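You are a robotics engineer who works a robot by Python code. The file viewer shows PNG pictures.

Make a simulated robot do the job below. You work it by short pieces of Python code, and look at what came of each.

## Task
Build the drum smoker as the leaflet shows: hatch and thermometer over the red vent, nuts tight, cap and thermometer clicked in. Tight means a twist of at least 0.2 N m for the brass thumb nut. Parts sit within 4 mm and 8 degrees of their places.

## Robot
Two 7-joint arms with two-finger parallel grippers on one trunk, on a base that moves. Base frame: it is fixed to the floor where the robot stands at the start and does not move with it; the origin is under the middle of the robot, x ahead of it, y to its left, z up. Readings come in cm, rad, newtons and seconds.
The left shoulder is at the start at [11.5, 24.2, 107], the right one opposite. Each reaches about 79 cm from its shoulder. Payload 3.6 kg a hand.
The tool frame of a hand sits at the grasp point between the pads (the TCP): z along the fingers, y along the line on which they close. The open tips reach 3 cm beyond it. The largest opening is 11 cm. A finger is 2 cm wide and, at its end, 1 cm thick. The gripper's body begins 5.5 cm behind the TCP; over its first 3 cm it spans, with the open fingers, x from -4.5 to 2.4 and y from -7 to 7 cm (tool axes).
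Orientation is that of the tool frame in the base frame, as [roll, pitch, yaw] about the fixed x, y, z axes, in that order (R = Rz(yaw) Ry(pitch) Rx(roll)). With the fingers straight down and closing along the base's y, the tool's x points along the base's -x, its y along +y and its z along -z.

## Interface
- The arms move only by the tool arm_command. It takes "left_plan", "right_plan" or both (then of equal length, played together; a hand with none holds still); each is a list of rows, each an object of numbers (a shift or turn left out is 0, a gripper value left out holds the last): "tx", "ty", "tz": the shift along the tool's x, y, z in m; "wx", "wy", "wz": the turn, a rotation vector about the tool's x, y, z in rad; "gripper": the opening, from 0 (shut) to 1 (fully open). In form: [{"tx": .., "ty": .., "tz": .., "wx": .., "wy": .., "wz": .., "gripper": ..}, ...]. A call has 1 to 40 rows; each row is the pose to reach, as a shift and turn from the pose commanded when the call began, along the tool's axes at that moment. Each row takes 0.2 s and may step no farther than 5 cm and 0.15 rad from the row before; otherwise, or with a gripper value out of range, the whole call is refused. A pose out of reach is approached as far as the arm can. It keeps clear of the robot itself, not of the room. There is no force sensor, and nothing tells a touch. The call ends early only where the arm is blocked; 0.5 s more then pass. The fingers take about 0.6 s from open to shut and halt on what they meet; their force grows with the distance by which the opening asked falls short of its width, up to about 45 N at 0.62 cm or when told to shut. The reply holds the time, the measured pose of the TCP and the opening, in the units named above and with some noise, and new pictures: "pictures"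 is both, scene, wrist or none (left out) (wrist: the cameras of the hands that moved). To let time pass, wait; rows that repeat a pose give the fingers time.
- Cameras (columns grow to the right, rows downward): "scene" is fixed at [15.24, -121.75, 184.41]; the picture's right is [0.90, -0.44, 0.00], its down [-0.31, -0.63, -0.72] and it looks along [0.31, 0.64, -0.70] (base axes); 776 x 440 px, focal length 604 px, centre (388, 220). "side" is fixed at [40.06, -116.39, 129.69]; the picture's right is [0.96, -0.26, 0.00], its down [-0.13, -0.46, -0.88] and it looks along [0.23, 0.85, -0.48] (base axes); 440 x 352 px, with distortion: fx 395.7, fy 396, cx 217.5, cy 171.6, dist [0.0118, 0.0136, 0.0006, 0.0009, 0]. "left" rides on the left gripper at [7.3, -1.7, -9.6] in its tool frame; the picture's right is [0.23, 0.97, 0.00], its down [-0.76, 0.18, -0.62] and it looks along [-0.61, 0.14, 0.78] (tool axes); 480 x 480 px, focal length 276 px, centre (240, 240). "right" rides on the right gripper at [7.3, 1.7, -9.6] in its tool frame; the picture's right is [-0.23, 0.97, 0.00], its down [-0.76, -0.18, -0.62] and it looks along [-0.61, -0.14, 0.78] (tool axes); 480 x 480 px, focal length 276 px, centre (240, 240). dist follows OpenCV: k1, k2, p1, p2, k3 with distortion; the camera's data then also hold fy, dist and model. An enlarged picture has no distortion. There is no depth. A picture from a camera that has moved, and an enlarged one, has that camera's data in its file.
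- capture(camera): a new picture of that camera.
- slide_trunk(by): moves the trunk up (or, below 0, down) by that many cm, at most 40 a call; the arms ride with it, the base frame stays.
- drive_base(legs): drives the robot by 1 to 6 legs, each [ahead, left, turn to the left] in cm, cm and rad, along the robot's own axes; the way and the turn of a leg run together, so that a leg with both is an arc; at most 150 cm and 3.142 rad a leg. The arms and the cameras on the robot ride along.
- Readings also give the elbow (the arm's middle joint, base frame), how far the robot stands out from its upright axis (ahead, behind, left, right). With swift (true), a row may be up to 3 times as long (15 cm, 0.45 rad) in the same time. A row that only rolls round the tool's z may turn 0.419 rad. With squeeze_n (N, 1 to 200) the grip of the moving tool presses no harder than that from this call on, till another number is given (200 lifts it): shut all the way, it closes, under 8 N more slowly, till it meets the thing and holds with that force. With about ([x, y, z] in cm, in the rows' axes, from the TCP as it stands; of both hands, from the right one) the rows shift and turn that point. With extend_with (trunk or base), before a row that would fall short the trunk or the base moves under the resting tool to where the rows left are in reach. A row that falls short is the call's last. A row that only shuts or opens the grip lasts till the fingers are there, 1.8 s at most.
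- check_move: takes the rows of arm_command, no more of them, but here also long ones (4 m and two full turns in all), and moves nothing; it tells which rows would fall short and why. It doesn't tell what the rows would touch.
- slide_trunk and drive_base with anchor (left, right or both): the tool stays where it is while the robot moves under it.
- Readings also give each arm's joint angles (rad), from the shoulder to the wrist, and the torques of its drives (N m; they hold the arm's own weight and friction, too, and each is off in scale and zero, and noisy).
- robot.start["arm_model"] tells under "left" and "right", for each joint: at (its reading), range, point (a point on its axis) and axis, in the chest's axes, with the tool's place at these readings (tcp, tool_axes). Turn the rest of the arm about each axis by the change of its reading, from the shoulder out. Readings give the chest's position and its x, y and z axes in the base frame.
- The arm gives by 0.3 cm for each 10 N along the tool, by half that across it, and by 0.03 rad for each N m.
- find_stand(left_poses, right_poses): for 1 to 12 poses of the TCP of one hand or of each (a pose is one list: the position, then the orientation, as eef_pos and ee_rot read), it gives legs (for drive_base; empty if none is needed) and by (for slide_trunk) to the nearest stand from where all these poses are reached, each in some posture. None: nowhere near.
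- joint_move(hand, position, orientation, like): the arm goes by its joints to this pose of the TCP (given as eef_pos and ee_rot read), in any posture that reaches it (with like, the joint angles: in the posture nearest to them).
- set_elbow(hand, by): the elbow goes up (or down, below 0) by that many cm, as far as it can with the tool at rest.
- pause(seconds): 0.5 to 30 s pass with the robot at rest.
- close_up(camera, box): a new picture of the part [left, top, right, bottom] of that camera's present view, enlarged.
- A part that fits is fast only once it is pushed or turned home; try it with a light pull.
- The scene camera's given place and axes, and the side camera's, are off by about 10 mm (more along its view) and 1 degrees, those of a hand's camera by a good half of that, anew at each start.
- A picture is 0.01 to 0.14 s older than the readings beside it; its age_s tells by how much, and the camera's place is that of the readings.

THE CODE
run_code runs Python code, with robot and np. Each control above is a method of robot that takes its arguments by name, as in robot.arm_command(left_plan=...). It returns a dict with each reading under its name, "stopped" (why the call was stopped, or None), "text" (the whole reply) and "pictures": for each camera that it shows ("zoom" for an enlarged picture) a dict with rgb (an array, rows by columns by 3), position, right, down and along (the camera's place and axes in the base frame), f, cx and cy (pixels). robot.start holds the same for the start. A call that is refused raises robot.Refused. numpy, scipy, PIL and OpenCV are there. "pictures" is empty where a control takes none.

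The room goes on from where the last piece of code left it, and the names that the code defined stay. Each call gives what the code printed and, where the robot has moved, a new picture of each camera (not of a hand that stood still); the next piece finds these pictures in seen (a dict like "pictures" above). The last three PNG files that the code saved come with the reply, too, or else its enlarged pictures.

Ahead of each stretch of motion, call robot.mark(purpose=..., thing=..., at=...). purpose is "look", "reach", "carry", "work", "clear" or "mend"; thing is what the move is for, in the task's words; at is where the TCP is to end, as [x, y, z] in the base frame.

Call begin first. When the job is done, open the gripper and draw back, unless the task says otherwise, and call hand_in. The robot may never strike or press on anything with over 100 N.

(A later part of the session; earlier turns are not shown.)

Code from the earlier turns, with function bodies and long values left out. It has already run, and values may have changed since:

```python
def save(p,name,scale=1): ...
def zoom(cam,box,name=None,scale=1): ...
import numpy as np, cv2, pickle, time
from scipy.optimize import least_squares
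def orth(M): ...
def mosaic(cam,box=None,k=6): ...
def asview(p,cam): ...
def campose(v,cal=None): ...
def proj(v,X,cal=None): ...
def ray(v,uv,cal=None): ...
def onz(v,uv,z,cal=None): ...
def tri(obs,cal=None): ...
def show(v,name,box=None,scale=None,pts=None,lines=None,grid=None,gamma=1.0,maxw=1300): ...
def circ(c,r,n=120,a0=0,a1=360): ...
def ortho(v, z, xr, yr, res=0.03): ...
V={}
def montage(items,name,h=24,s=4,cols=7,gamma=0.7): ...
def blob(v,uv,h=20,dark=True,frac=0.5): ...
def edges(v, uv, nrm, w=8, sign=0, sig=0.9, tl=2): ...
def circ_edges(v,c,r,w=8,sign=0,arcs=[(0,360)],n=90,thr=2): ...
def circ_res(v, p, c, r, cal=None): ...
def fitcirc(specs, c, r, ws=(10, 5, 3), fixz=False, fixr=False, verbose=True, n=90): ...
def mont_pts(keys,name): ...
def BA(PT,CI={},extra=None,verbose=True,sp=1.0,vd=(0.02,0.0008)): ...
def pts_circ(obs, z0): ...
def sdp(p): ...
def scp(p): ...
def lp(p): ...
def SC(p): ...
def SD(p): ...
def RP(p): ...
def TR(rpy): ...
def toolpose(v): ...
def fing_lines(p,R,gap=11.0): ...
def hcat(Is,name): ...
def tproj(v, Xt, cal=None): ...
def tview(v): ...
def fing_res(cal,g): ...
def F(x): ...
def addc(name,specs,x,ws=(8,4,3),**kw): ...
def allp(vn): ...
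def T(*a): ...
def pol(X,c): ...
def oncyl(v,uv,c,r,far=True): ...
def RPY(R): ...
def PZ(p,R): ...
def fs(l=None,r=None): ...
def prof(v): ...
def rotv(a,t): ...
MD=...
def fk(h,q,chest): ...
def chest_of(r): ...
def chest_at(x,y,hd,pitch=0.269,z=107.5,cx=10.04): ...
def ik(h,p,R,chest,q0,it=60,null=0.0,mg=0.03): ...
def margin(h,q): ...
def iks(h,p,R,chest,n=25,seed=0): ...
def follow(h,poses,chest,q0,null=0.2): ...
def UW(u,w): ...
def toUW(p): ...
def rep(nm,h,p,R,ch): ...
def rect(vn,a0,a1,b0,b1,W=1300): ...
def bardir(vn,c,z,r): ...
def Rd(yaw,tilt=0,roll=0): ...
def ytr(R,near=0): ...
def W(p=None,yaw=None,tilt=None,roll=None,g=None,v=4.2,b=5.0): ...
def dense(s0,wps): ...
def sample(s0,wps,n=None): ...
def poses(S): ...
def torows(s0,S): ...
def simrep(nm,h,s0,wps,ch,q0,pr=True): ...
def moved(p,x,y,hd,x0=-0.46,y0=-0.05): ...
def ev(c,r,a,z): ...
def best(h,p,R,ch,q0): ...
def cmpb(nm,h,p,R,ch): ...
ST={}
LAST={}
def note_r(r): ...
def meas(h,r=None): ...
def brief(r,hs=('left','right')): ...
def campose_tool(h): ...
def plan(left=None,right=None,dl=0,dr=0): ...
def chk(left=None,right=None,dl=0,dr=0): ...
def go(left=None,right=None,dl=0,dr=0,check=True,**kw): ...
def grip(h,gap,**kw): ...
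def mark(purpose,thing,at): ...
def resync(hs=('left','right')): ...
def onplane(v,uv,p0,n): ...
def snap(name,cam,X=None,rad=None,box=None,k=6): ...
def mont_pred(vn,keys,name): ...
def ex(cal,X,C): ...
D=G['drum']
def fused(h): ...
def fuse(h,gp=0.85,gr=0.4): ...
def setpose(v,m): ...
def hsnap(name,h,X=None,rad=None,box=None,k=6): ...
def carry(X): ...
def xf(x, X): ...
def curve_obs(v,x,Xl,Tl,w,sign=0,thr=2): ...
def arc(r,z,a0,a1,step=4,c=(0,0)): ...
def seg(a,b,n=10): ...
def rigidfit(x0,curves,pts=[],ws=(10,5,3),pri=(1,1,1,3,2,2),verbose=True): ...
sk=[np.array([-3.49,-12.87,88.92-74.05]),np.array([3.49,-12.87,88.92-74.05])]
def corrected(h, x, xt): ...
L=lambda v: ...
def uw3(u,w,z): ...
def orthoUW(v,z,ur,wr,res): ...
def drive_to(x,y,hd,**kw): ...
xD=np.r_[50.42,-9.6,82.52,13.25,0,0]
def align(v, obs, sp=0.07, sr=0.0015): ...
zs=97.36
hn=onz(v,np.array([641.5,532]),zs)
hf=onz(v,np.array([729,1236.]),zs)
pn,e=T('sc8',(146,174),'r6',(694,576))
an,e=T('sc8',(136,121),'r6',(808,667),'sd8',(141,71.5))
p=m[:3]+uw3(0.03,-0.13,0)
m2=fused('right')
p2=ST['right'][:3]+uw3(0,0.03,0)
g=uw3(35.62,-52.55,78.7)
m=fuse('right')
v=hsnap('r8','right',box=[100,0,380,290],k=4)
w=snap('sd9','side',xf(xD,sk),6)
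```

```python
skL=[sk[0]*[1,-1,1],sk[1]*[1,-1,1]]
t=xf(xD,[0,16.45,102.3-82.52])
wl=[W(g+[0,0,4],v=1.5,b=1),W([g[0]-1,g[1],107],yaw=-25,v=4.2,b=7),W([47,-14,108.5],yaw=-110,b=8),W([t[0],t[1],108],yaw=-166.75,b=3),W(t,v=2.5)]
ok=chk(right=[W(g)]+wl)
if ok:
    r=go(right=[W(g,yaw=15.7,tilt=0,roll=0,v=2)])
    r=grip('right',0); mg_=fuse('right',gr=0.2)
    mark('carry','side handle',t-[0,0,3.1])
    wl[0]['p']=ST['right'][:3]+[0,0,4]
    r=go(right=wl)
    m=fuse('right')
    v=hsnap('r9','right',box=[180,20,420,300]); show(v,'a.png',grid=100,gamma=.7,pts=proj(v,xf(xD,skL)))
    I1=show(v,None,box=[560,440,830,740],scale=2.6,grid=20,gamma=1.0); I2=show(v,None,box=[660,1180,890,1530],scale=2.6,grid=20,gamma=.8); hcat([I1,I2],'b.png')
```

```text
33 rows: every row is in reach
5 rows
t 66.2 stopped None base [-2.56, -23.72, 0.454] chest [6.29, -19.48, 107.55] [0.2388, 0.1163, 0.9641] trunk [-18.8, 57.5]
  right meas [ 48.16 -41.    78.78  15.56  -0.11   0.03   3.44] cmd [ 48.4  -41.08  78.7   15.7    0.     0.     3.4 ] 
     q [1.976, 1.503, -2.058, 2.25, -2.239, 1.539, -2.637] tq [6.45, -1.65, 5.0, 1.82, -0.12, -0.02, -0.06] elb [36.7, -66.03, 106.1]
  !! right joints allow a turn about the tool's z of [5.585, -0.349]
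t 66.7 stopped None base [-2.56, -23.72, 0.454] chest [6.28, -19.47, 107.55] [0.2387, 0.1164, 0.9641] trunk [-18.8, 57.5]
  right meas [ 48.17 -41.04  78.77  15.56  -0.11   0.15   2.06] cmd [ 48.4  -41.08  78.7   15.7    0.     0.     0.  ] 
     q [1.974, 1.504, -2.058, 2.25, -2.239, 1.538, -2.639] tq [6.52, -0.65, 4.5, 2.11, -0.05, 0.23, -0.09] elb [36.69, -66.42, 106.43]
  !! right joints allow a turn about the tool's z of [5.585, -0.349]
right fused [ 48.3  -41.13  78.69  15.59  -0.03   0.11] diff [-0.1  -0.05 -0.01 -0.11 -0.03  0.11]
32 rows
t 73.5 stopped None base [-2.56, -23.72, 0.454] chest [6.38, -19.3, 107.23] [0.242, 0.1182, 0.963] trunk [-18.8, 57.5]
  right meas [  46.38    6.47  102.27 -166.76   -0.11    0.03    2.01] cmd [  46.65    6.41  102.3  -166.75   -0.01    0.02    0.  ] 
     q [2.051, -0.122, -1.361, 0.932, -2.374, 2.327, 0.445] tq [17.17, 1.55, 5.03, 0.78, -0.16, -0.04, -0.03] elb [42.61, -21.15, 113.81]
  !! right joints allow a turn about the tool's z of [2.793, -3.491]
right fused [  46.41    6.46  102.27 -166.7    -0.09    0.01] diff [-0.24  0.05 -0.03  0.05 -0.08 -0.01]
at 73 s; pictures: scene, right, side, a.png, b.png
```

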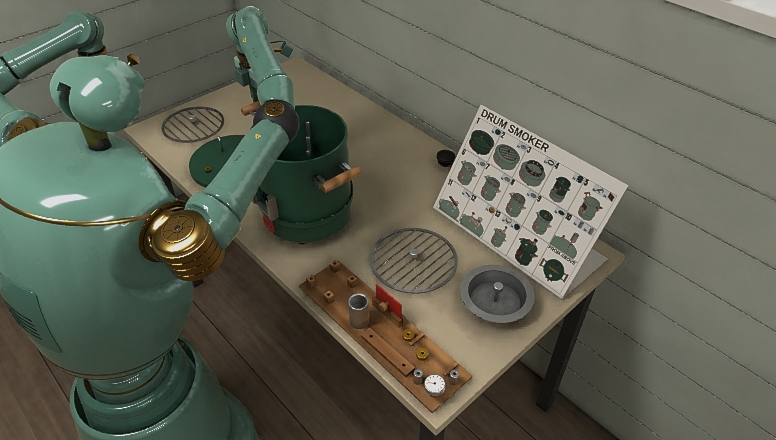

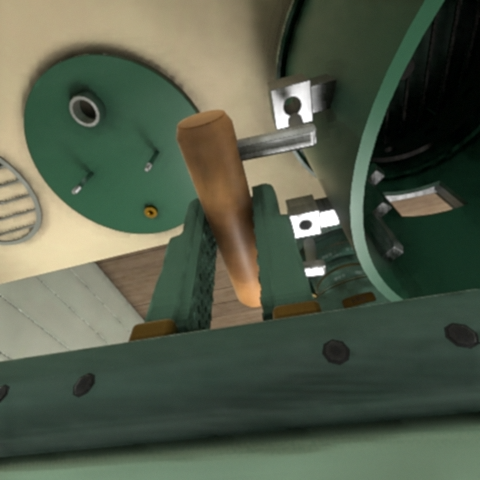

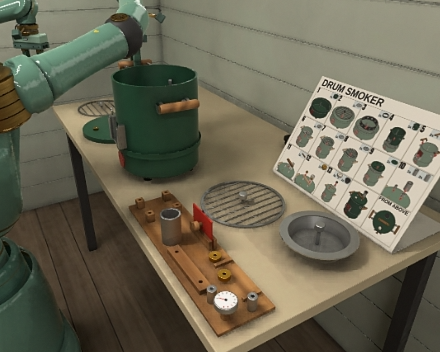

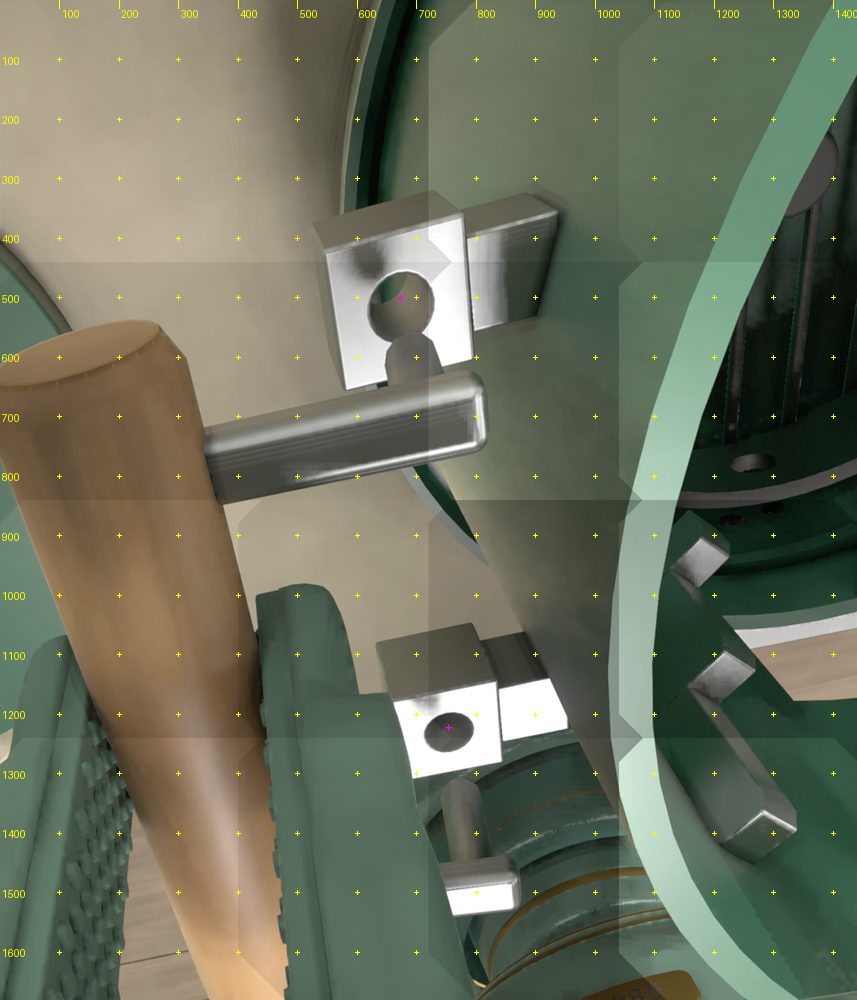

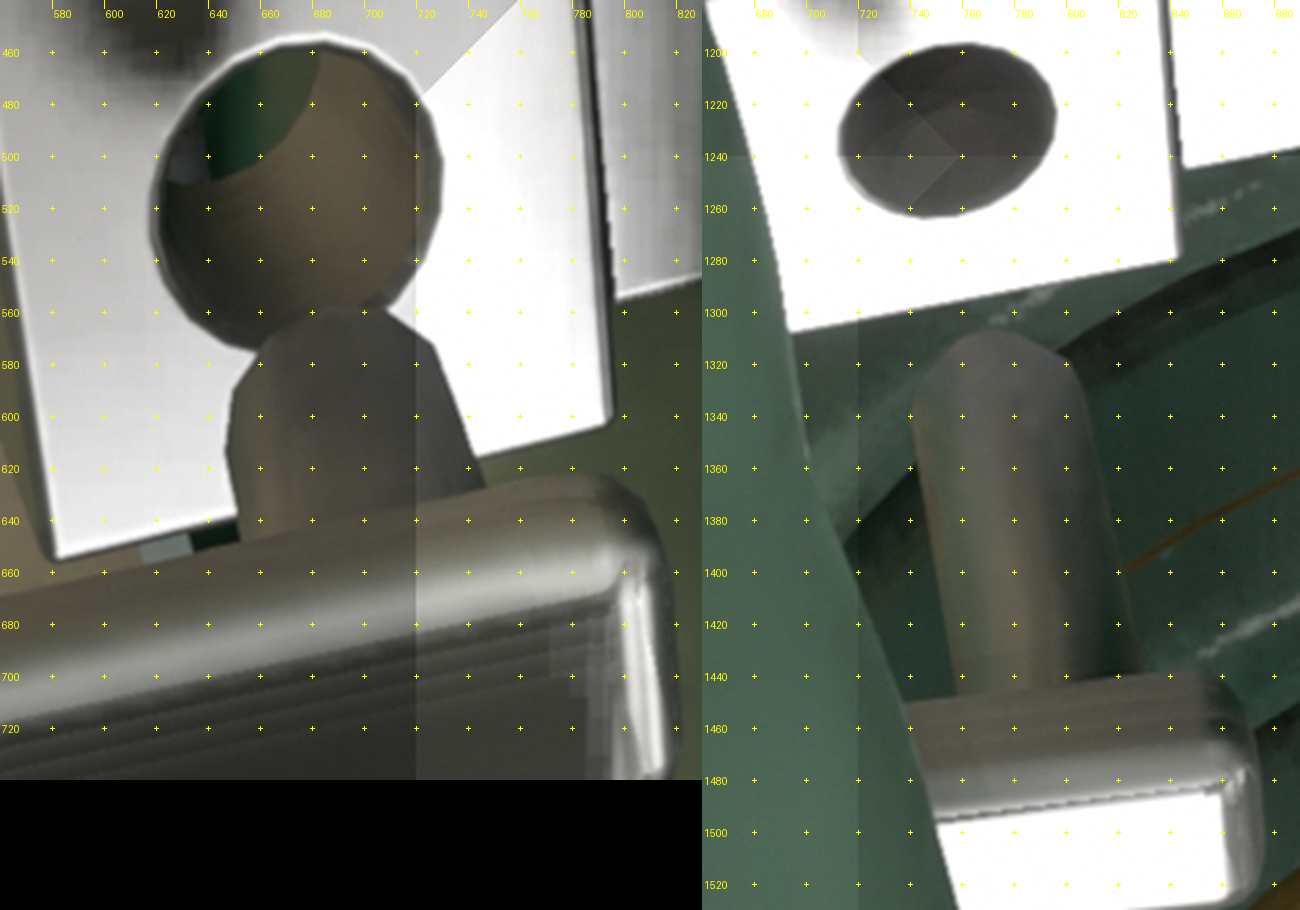

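```python
v=V['r9']; zs=97.42
hn=onz(v,np.array([674,515.]),zs); hf=onz(v,np.array([754.5,1230.]),zs); a=onz(v,np.array([694,610.]),98.8); b=onz(v,np.array([774,1340.]),98.8)
print(hn,hf,np.linalg.norm(hn-hf),np.linalg.norm(a-b),toUW(a-hn),toUW(b-hf))
d=(hn+hf-a-b)/2; d[2]=0; dy=np.degrees(np.arctan2(*(hn-hf)[[1,0]])-np.arctan2(*(a-b)[[1,0]])); print(d,dy)
assert np.linalg.norm(d)<0.5 and abs(dy)<1.5
p=m[:3]+d
r=go(right=[W(p-[0,0,0.7],yaw=ST['right'][3]+dy*0.7,v=0.8,b=0.3),W(p-[0,0,1.85],v=0.6)])
m2=fused('right'); print(m2,toUW(m2[:3]-p))
v=hsnap('r10','right',box=[260,90,340,290]); show(v,'a.png',gamma=.8)
```

```text
[50.782  3.707 97.42 ] [43.987  2.112 97.42 ] 6.979778613464497 6.9933342961699125 [-0.301  0.124] [-0.315  0.122]
[ 0.33  -0.036  0.   ] -0.01951987508267765
4 rows
t 74.6 stopped None base [-2.56, -23.72, 0.454] chest [6.38, -19.3, 107.22] [0.2421, 0.1182, 0.963] trunk [-18.8, 57.5]
  right meas [  46.81    6.35  100.41 -166.65   -0.11    0.03    2.01] cmd [  46.74    6.43  100.42 -166.74   -0.04    0.02    0.  ] 
     q [2.007, -0.108, -1.361, 0.963, -2.382, 2.293, 0.475] tq [17.17, 1.65, 4.55, 1.01, -0.08, 0.0, -0.12] elb [43.08, -21.44, 112.78]
  !! right joints allow a turn about the tool's z of [2.618, -3.491]
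[  46.737    6.358  100.411 -166.631   -0.091    0.008] [-0.022 -0.065]
at 75 s; pictures: scene, right, side, a.png
```

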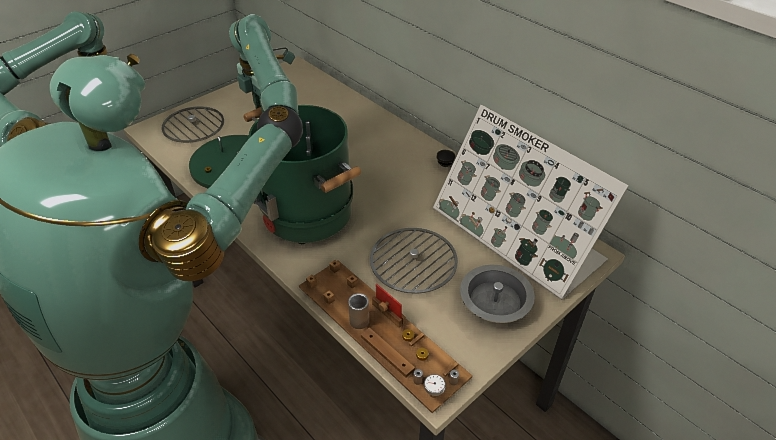

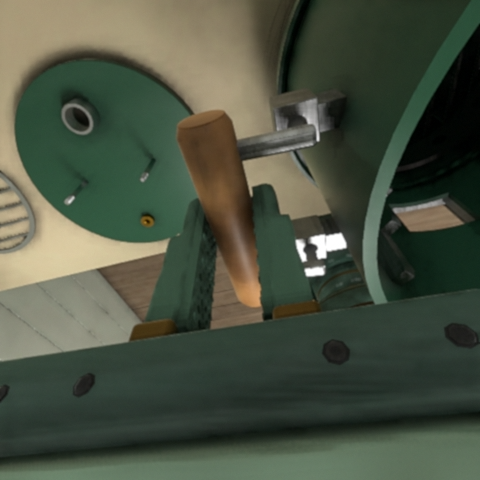

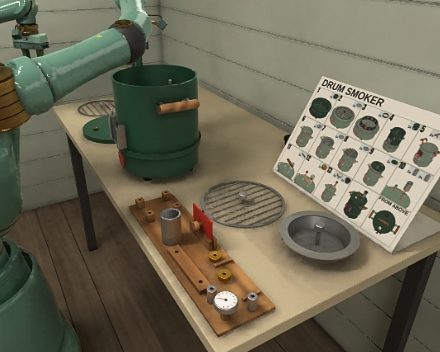

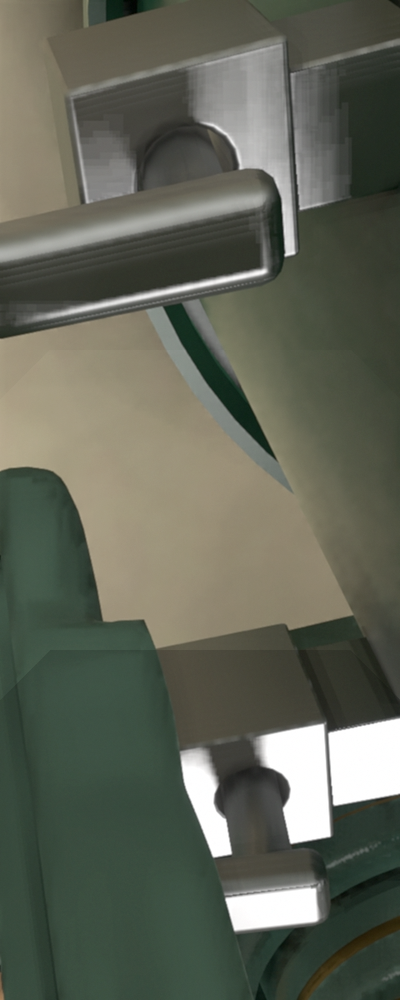

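```python
def loc(X,c,yaw):
    a=np.radians(yaw); d=np.atleast_2d(X)-[c[0],c[1],0]; return np.c_[d[:,0]*np.cos(a)+d[:,1]*np.sin(a),-d[:,0]*np.sin(a)+d[:,1]*np.cos(a),d[:,2]]
v=V['l4']
for nm,z,p in [('lipL',81.37,[(1415,292),(1433,297),(1415,402),(1396,398)]),('sideL',81.87,[(1438,305),(1473,312),(1469,341),(1434,333)]),('backL',81.87,[(1479,316),(1449,457)]),
 ('lipR',81.37,[(1297,907),(1312,910),(1301,979),(1285,976)]),('sideR',81.87,[(1304,979),(1333,984),(1330,1002),(1301,997)]),('backR',81.87,[(1353,910),(1334,1004)]),('sill',75.85,[(1411,403),(1336,790),(1366,775)])]:
    print(nm,np.round(loc(onz(v,np.array(p,float),z),D,28.3)[:,:2],2).tolist())
print(T('l0',(2551,1421),'sd0',(648,396.5)),T('l4',(1366,775),'l4',(1366.01,775))[1] if False else '')
p2=ST['right'][:3].copy(); p2[2]=99.05
r=go(right=[W(p2,v=0.7)]); m=fused('right'); print(m)
mark('clear','side handle',p2+[0,0,8])
r=grip('right',3.4)
show(V['sc7'],'a.png',box=[30,570,260,860],grid=20,gamma=.7)
```

```text
lipL [[-12.92, 4.55], [-12.7, 4.55], [-12.66, 3.42], [-12.91, 3.4]]
sideL [[-12.63, 4.53], [-12.2, 4.56], [-12.17, 4.26], [-12.61, 4.24]]
backL [[-12.12, 4.54], [-12.12, 3.0]]
lipR [[-12.93, -3.45], [-12.7, -3.44], [-12.66, -4.58], [-12.91, -4.59]]
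sideR [[-12.63, -4.34], [-12.17, -4.32], [-12.16, -4.62], [-12.62, -4.65]]
backR [[-12.11, -3.1], [-12.09, -4.64]]
sill [[-12.61, 2.69], [-12.59, -3.4], [-12.12, -3.02]]
(array([51.788, 39.637, 75.875]), array([0.044, 0.044])) 
3 rows
t 75.6 stopped None base [-2.56, -23.72, 0.454] chest [6.37, -19.34, 107.23] [0.2419, 0.1177, 0.9631] trunk [-18.8, 57.5]
  right meas [  46.84    6.47   99.17 -166.76   -0.11    0.21    2.01] cmd [  46.74    6.43   99.05 -166.74   -0.04    0.02    0.  ] 
     q [1.981, -0.103, -1.365, 0.981, -2.389, 2.274, 0.496] tq [16.1, -0.35, 4.48, 1.13, 0.13, -0.3, -0.15] elb [43.25, -21.59, 111.64]
  !! right joints allow a turn about the tool's z of [2.618, -3.665]
[  46.812    6.417   99.171 -166.809   -0.073    0.162]
t 76.3 stopped None base [-2.56, -23.72, 0.454] chest [6.37, -19.31, 107.22] [0.242, 0.1181, 0.9631] trunk [-18.8, 57.5]
  right meas [  46.81    6.53   99.16 -166.76   -0.11    0.21    3.45] cmd [  46.74    6.43   99.05 -166.74   -0.04    0.02    3.4 ] 
     q [1.981, -0.105, -1.365, 0.977, -2.389, 2.274, 0.496] tq [16.73, 1.29, 4.97, 1.44, -0.17, -0.11, -0.05] elb [43.25, -21.59, 111.64]
  !! right joints allow a turn about the tool's z of [2.618, -3.665]
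at 76 s; pictures: scene, right, side, a.png
```

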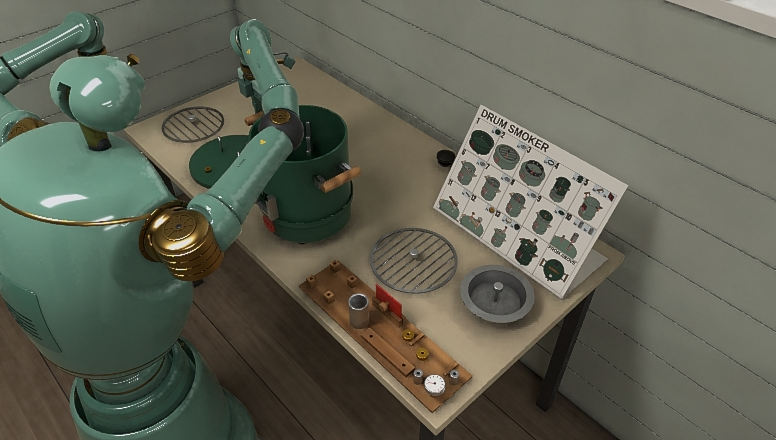

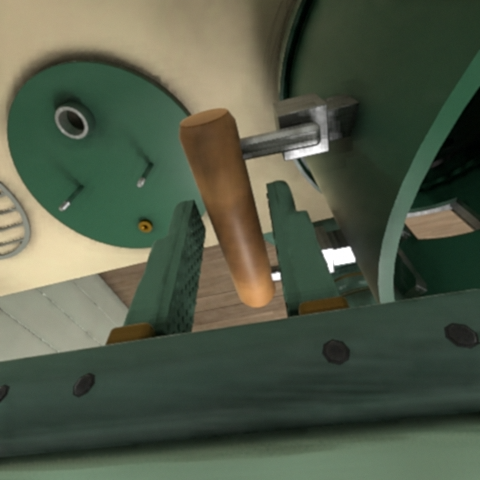

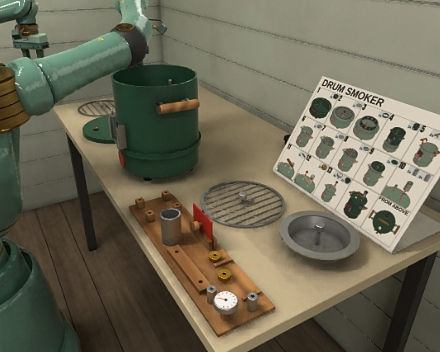

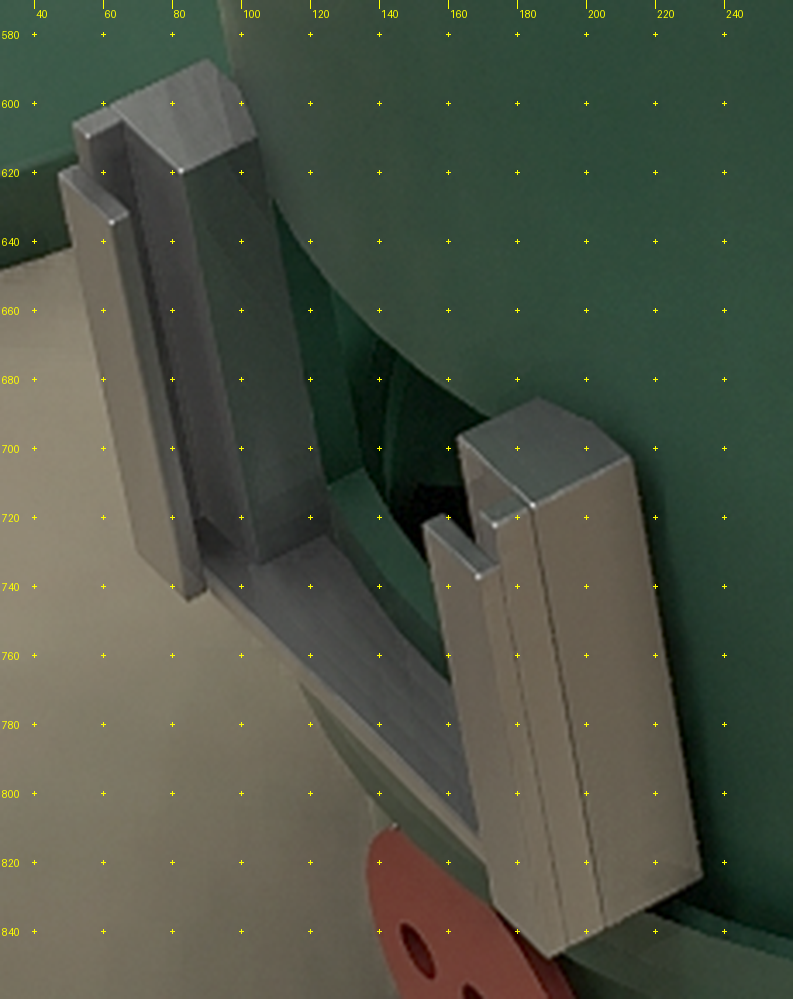

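```python
TH=32.0
gh=uw3(38.23,-61.08,83.62); zt=Rd(16,TH)[:,2]
ph=xf(xD,[-12.39-1.39,0,100.1-82.52])
p=ST['right'][:3].copy()
w1=[W([p[0],p[1],107.5],v=3,b=2),W([48,-22,108],yaw=-70,g=6,b=8),W(uw3(38.5,-58,101),yaw=0,tilt=15,roll=0,g=9,b=8),W(gh+[0,0,2.2],yaw=16,tilt=TH,g=9.8,v=3)]
w2=[W(gh+[0,0,9],v=2,b=3),W(uw3(31,-45,100),b=6),W(ph+uw3(-2,-3,0.3),yaw=13.25,b=2),W(ph,v=2)]
ok=chk(right=w1+[W(gh)]+w2+[W(ph-[0,0,6.9])])
if ok:
    mark('reach','hatch',gh)
    r=go(right=w1); m=fuse('right')
    v=hsnap('r11','right',box=[60,60,420,330],k=4)
    def plate(c,yaw): 
        x=np.r_[c,yaw,0,0]; return [xf(x,[[s*.15,-4.1,0],[s*.15,4.1,0],[s*.15,4.1,7],[s*.15,-4.1,7],[s*.15,-4.1,0]]) for s in (-1,1)]
    show(v,'a.png',lines=[proj(v,l) for l in plate(uw3(39.62,-61.08,74.68),16)],grid=100,gamma=.8)
```

```text
50 rows: right hand would fall short: row 19, 20, 21, 22, 23, 24, 25 (row 19: joint 4 at its end (1 is at the shoulder); short by 4.7 cm and 0.0 rad; another posture of the arm reaches the last pose; with extend_with the robot looks for a place from which the rows are in reach)
at 76 s; pictures: scene, side
```

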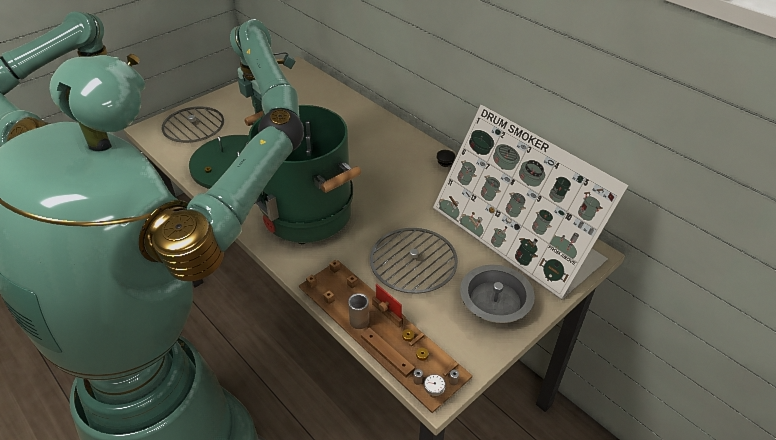

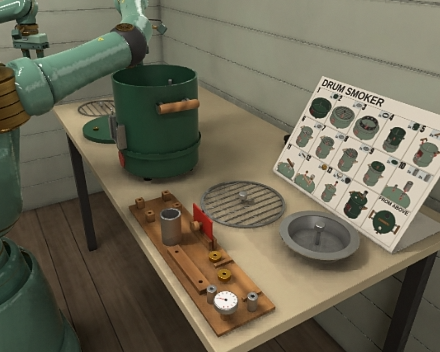

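```python
w2=[W(gh+[0,0,9],v=2,b=3),W(uw3(33.5,-46,103),tilt=18,b=6),W(uw3(31,-28,101.5),yaw=13.25,tilt=28,b=3),W(ph,tilt=TH,v=2)]
ok=chk(right=w1+[W(gh)]+w2+[W(ph-[0,0,6.9])])
S=sample(ST['right'],w1+[W(gh)]+w2+[W(ph-[0,0,6.9])]); Q,E,P=follow('right',poses(S),chest_of(LAST),LAST['right_joint angles']); print(np.round(Q[:,3],2),np.round(Q[:,6],2),E.max())
if ok:
    mark('reach','hatch',gh)
    r=go(right=w1); m=fuse('right')
    v=hsnap('r11','right',box=[60,60,420,330],k=4)
    def plate(c,yaw): 
        x=np.r_[c,yaw,0,0]; return [xf(x,[[s*.15,-4.1,0],[s*.15,4.1,0],[s*.15,4.1,7],[s*.15,-4.1,7],[s*.15,-4.1,0]]) for s in (-1,1)]
    show(v,'a.png',lines=[proj(v,l) for l in plate(uw3(39.62,-61.08,74.68),16)],grid=100,gamma=.8)
```

```text
50 rows: right hand would fall short: row 20, 21, 22, 23, 24, 25 (row 20: joint 4 at its end (1 is at the shoulder); short by 4.3 cm and 0.035 rad; another posture of the arm reaches the last pose; with extend_with the robot looks for a place from which the rows are in reach)
[0.98 0.94 0.88 0.8  0.88 1.   1.13 1.25 1.35 1.44 1.52 1.6  1.67 1.73 1.78 1.84 1.88 1.93 1.98 2.03 2.07 2.12 2.16 2.19 2.21 2.25 2.3  2.35 2.38 2.39 2.38 2.39 2.4  2.4  2.43 2.47 2.48 2.48 2.48 2.48 2.48 2.48 2.48
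 2.48 2.44 2.4  2.4  2.41 2.42 2.42] [ 0.53  0.52  0.48  0.4   0.35  0.31  0.23  0.14  0.03 -0.08 -0.21 -0.34 -0.48 -0.63 -0.78 -0.94 -1.12 -1.3  -1.48 -1.67 -1.86 -2.06 -2.27 -2.48 -2.7  -2.83 -2.89 -2.88 -2.83 -2.78 -2.71 -2.71 -2.74 -2.77 -2.78 -2.76
 -2.75 -2.79 -2.74 -2.49 -2.18 -1.9  -1.7  -1.58 -1.54 -1.5  -1.43 -1.38 -1.35 -1.33] 2.262912273100374
at 76 s; pictures: scene, side
```

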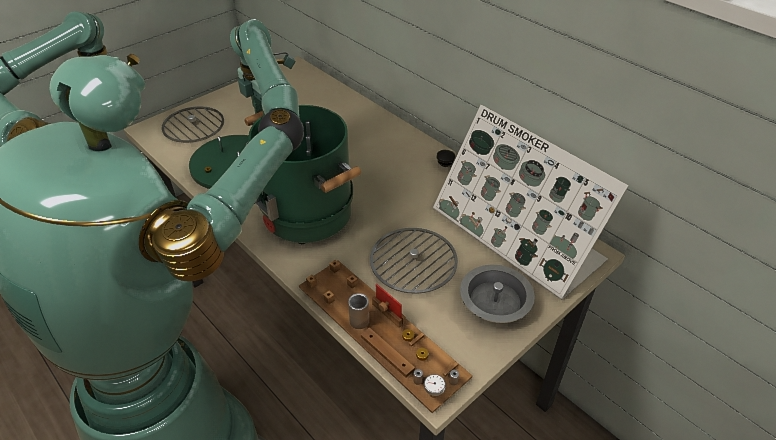

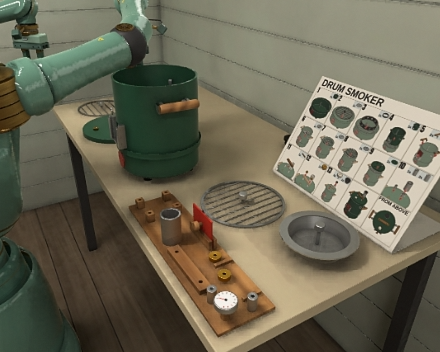

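```python
ch=chest_of(LAST)
for w_ in (-52,-44,-36,-29):
    s='w%d: '%w_
    for u_,z_,t_ in [(33,101,32),(33,101,20),(33,101,10),(33,101,0),(33,106,20),(33,106,10),(37,109,25),(37,109,15)]:
        rg=MD['right']['rg'].copy(); MD['right']['rg'][3,1]=3
        q,e,P=best('right',uw3(u_,w_,z_),Rd(10,t_),ch,np.array([2.2,.8,-1.8,2.3,-2.1,1.6,-2.2])); MD['right']['rg']=rg
        s+=' %.2f'%q[3]
    print(s)
w2=[W(gh+[0,0,7],v=2,b=3),W(uw3(35,-52,101),tilt=14,b=5),W(uw3(33.5,-38,103),tilt=8,b=5),W(uw3(31.5,-26,101.5),yaw=13.25,tilt=24,b=3),W(ph,tilt=TH,v=2)]
S=sample(ST['right'],w1+[W(gh)]+w2+[W(ph-[0,0,6.9])]); Q,E,P=follow('right',poses(S),chest_of(LAST),LAST['right_joint angles']); print(np.round(Q[:,3],2),E.max())
ok=chk(right=w1+[W(gh)]+w2+[W(ph-[0,0,6.9])])
```

```text
w-52:  2.65 2.52 2.40 2.29 2.41 2.30 2.29 2.17
w-44:  2.70 2.56 2.45 2.33 2.45 2.34 2.32 2.20
w-36:  2.63 2.51 2.40 2.29 2.40 2.30 2.28 2.16
w-29:  2.50 2.39 2.29 2.20 2.29 2.20 2.17 2.07
[0.98 0.94 0.88 0.8  0.87 1.   1.13 1.24 1.34 1.43 1.52 1.59 1.66 1.72 1.78 1.83 1.88 1.92 1.97 2.02 2.06 2.11 2.15 2.18 2.21 2.24 2.29 2.34 2.37 2.39 2.39 2.38 2.39 2.41 2.43 2.43 2.42 2.4  2.4  2.39 2.38 2.39 2.41
 2.41 2.39 2.38 2.4  2.41 2.42 2.42] 9.607575871520733e-06
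50 rows: every row is in reach
at 76 s; pictures: scene, side
```

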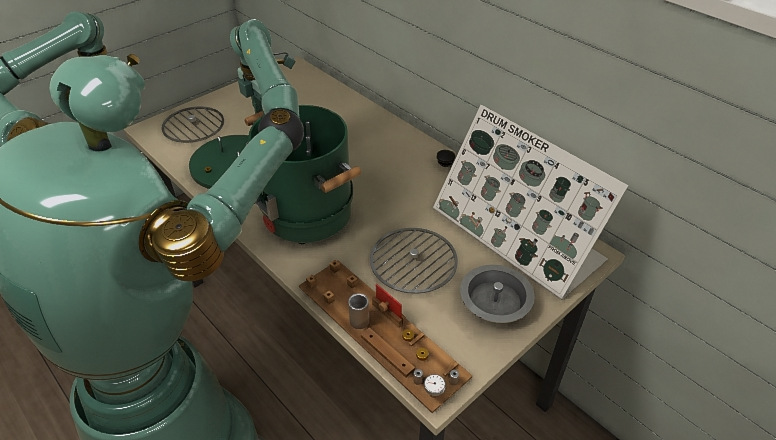

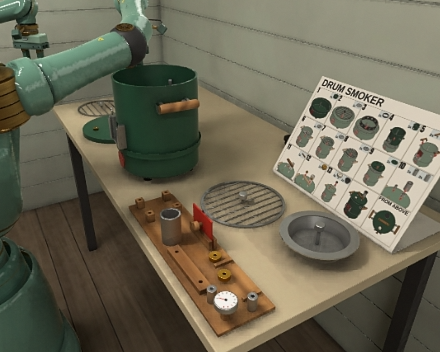

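```python
w2=[W(gh+[0,0,7],v=2,b=3),W(uw3(35,-52,101),tilt=14,b=5),W(uw3(32.8,-38,103),tilt=6,b=5),W(uw3(30.5,-26.5,101.5),yaw=13.25,tilt=21,b=3),W(ph,tilt=TH,v=2)]
ok=chk(right=w1+[W(gh)]+w2+[W(ph-[0,0,6.9])])
if ok:
    mark('reach','hatch',gh)
    r=go(right=w1); m=fuse('right')
    v=hsnap('r11','right',box=[60,60,420,330],k=4)
    def plate(c,yaw): 
        x=np.r_[c,yaw,0,0]; return [xf(x,[[s*.15,-4.1,0],[s*.15,4.1,0],[s*.15,4.1,7],[s*.15,-4.1,7],[s*.15,-4.1,0]]) for s in (-1,1)]
    show(v,'a.png',lines=[proj(v,l) for l in plate(uw3(39.62,-61.08,74.68),16)],grid=100,gamma=.8)
```

```text
50 rows: every row is in reach
33 rows
t 83.4 stopped None base [-2.56, -23.72, 0.454] chest [6.34, -19.32, 107.24] [0.2411, 0.1174, 0.9634] trunk [-18.8, 57.5]
  right meas [ 53.2  -48.45  86.02  16.02  32.03   0.03   9.74] cmd [ 53.2  -48.6   85.82  16.    32.     0.     9.8 ] 
     q [2.0, 1.988, -1.876, 2.382, -2.417, 1.237, -2.8] tq [2.41, -1.51, 5.4, 1.86, -0.37, -0.34, -0.11] elb [22.74, -70.95, 104.03]
  !! right joints allow a turn about the tool's z of [6.283, -0.349]
right fused [ 53.31 -48.52  85.89  16.02  32.07  -0.02] diff [ 0.1   0.07  0.07  0.02  0.07 -0.02]
at 83 s; pictures: scene, right, side, a.png
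```

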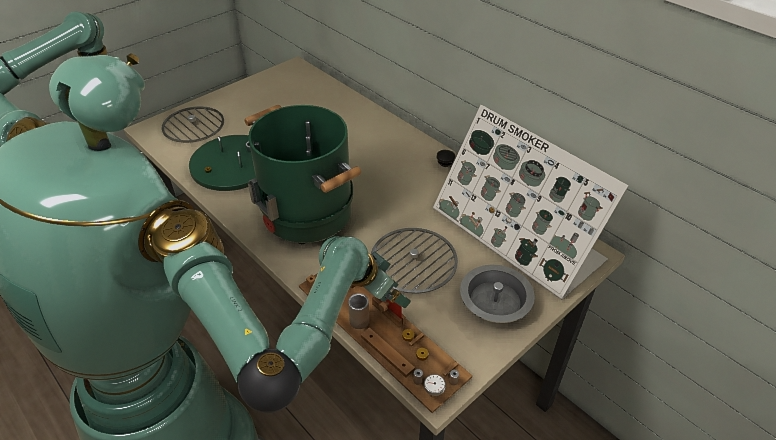

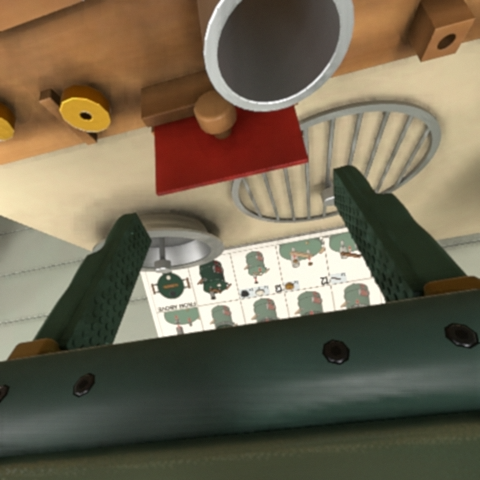

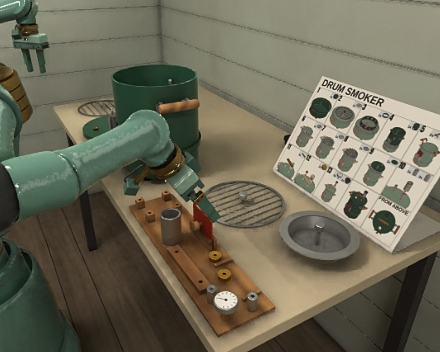

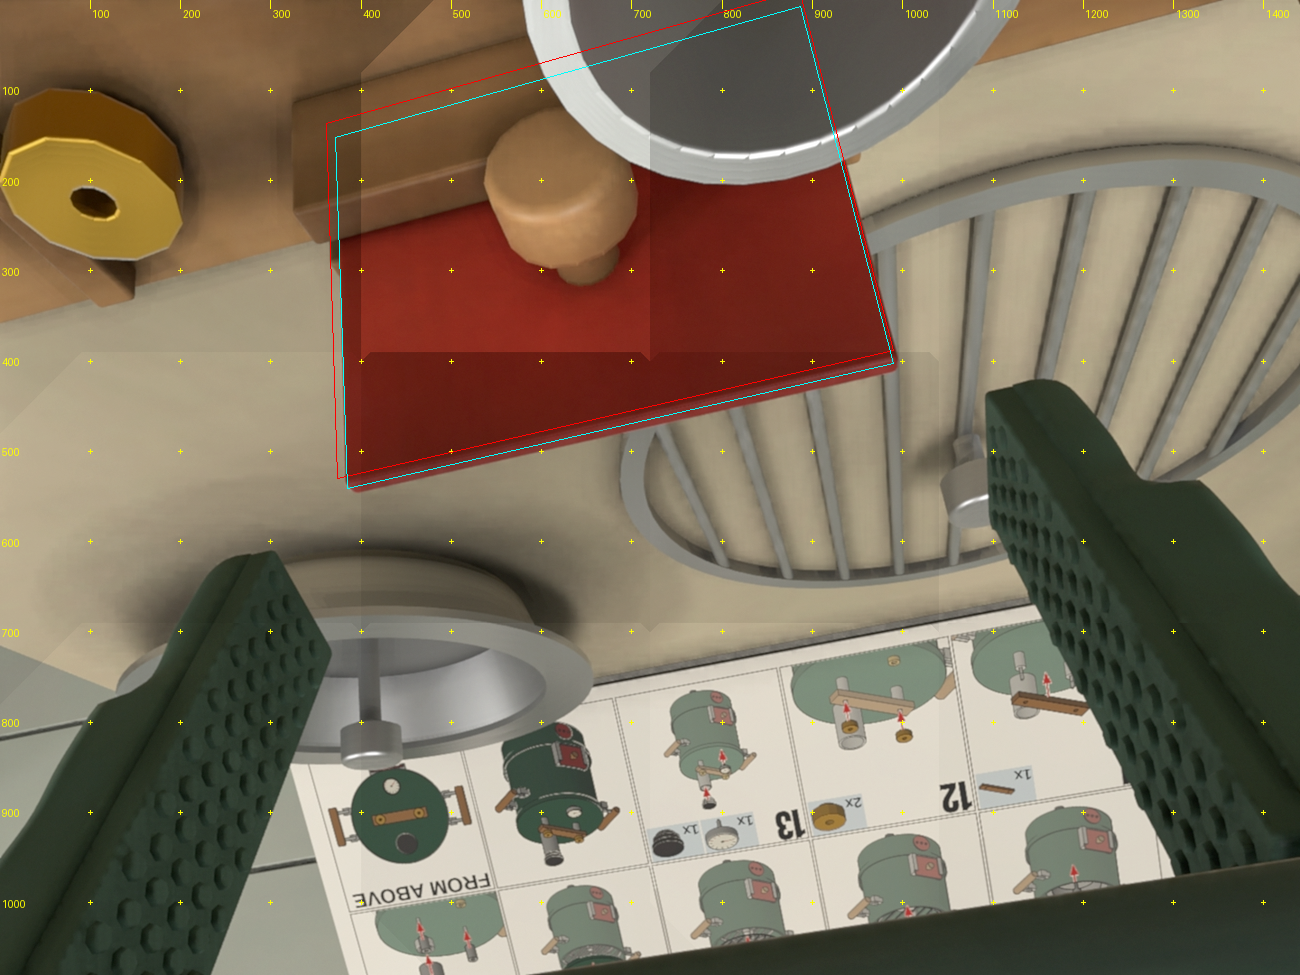

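```python
gh2=gh+uw3(0.05,0.07,0.02)
r=go(right=[W(gh2,yaw=16,tilt=TH,roll=0,v=1.5)])
r=grip('right',0); mg_=fuse('right',gr=0.2)
mark('carry','hatch',ph-[0,0,6.85])
w2[0]['p']=ST['right'][:3]+[0,0,7]
r=go(right=w2); m=fuse('right')
v=hsnap('r12','right',box=[120,0,380,260])
Rg_=Rd(*mg_[3:6]); Rm=Rd(*m[3:6])
zr=7.83
rails=[xf(xD,[[-12.13,s*3.05,zr],[-12.13,s*4.28,zr],[-12.65,s*4.28,zr],[-12.65,s*4.58,zr],[-12.65,s*4.58,zr-.5],[-12.92,s*4.58,zr-.5],[-12.92,s*3.43,zr-.5],[-12.65,s*3.43,zr-.5]]) for s in (-1,1)]
L=lambda v:[proj(v,carry(l)) for l in plate(uw3(39.67,-61.01,74.68),16)]+[proj(v,l) for l in rails]
show(v,'a.png',lines=L(v),grid=100,gamma=.8)
w=snap('sd10','side',xf(xD,[[-12.4,0,6],[-12.4,0,14]]),5); u=snap('sc10','scene',xf(xD,[[-12.4,0,6],[-12.4,0,14]]),5)
show(w,'b.png',lines=L(w),grid=50,gamma=.7); show(u,'c.png',lines=L(u),grid=50,gamma=.7)
```

```text
3 rows
t 84.3 stopped None base [-2.56, -23.72, 0.454] chest [6.32, -19.35, 107.24] [0.241, 0.1173, 0.9634] trunk [-18.8, 57.5]
  right meas [ 53.29 -48.55  83.68  16.02  32.03   0.03   9.74] cmd [ 53.23 -48.51  83.64  16.    32.     0.     9.8 ] 
     q [1.922, 1.967, -1.908, 2.365, -2.457, 1.131, -2.712] tq [1.62, -0.86, 5.09, 2.3, -0.44, -0.44, -0.04] elb [23.38, -71.24, 105.05]
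  !! right joints allow a turn about the tool's z of [6.283, -0.349]
t 85.4 stopped None base [-2.56, -23.72, 0.454] chest [6.33, -19.32, 107.24] [0.241, 0.1176, 0.9634] trunk [-18.8, 57.5]
  right meas [ 53.29 -48.53  83.65  15.96  32.14  -0.09   8.1 ] cmd [ 53.23 -48.51  83.64  16.    32.     0.     0.  ] 
     q [1.918, 1.969, -1.908, 2.365, -2.461, 1.124, -2.707] tq [1.49, 0.04, 4.79, 1.76, -0.3, -0.18, -0.1] elb [22.88, -71.1, 105.12]
  !! right joints allow a turn about the tool's z of [6.283, -0.349]
right fused [ 53.28 -48.61  83.65  15.99  32.19  -0.09] diff [ 0.05 -0.1   0.01 -0.01  0.19 -0.09]
18 rows
t 89.5 stopped None base [-2.56, -23.72, 0.454] chest [6.24, -19.46, 107.58] [0.238, 0.116, 0.9643] trunk [-18.8, 57.5]
  right meas [ 36.94 -12.69 100.1   13.1   31.91  -0.09   8.1 ] cmd [ 37.01 -12.76 100.1   13.25  32.    -0.02   0.  ] 
     q [2.194, 0.363, -1.491, 2.36, -2.468, 2.283, -1.789] tq [11.63, 0.91, 5.01, -1.75, -0.56, -0.22, -0.1] elb [47.74, -35.4, 117.82]
  !! right joints allow a turn about the tool's z of [5.061, -1.571]
right fused [ 36.94 -12.69 100.07  13.07  31.9   -0.08] diff [-0.06  0.07 -0.03 -0.18 -0.1  -0.06]
at 89 s; pictures: scene, right, side, a.png, b.png, c.png
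```

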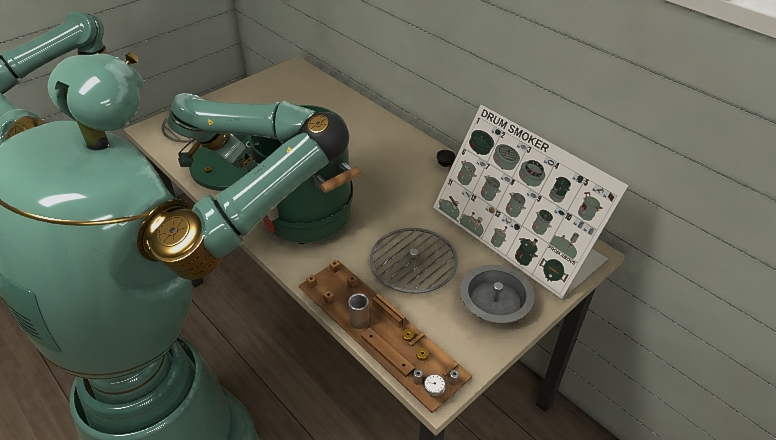

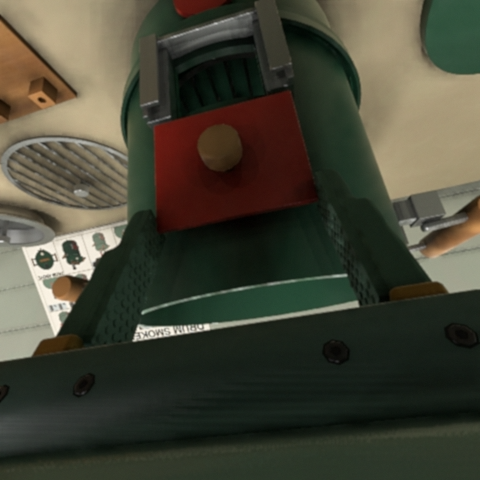

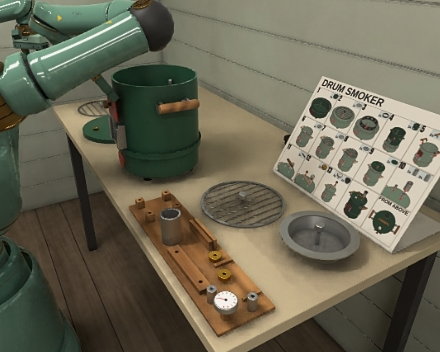

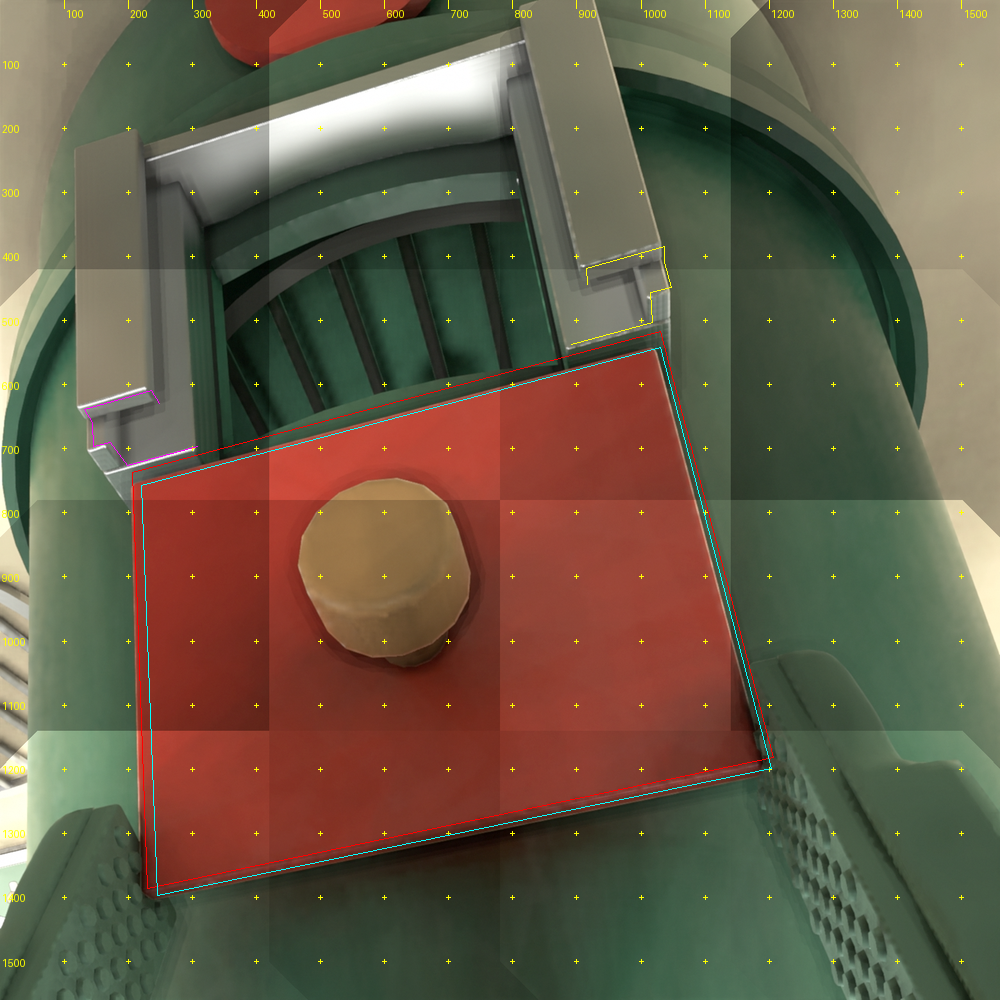

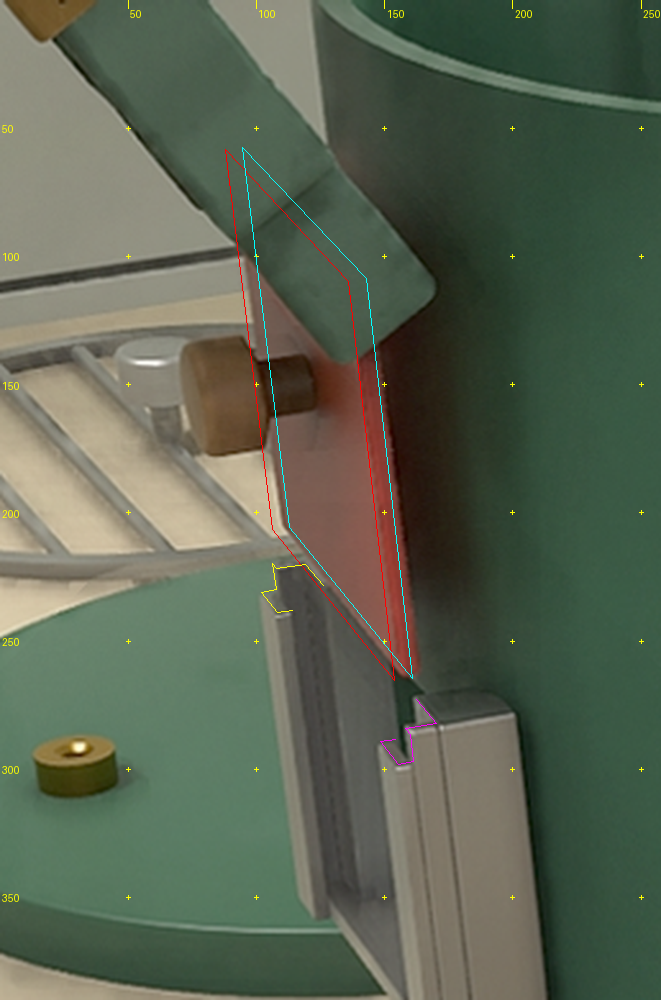

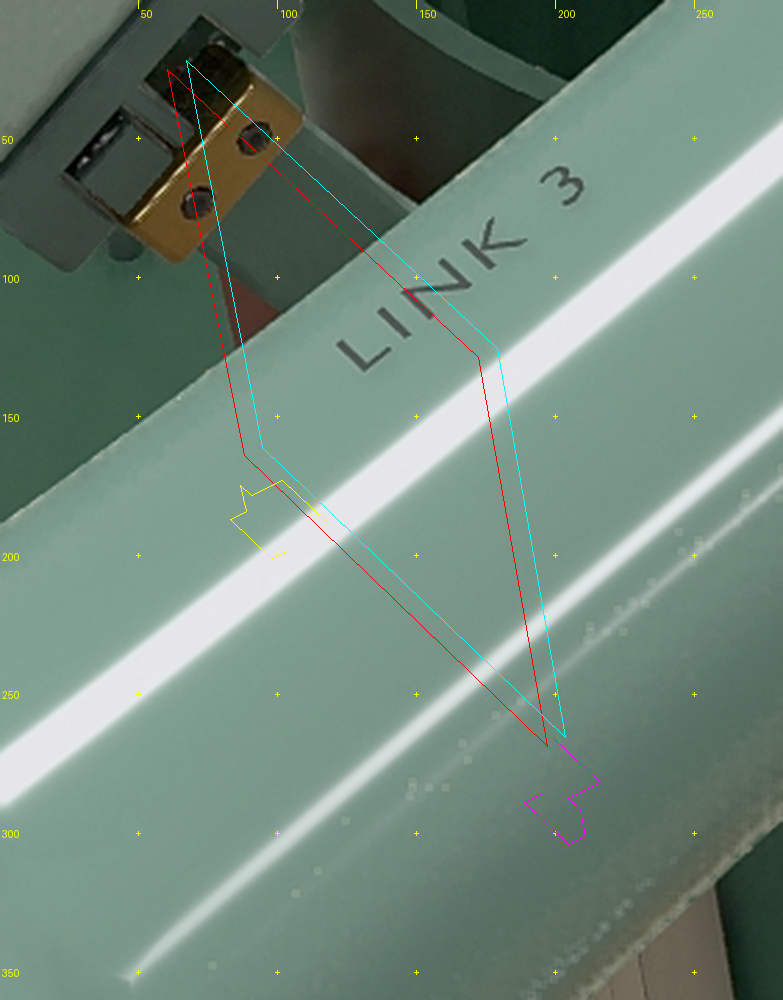

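```python
v=V['r12']; w=V['sd10']
I1=show(v,None,box=[100,580,340,820],scale=2.7,grid=20,gamma=.7); I2=show(v,None,box=[850,360,1090,600],scale=2.7,grid=20,gamma=.7); hcat([I1,I2],'a.png')
show(w,'b.png',box=[90,180,200,310],grid=10,gamma=.6)
```

```text
at 89 s; pictures: a.png, b.png
```

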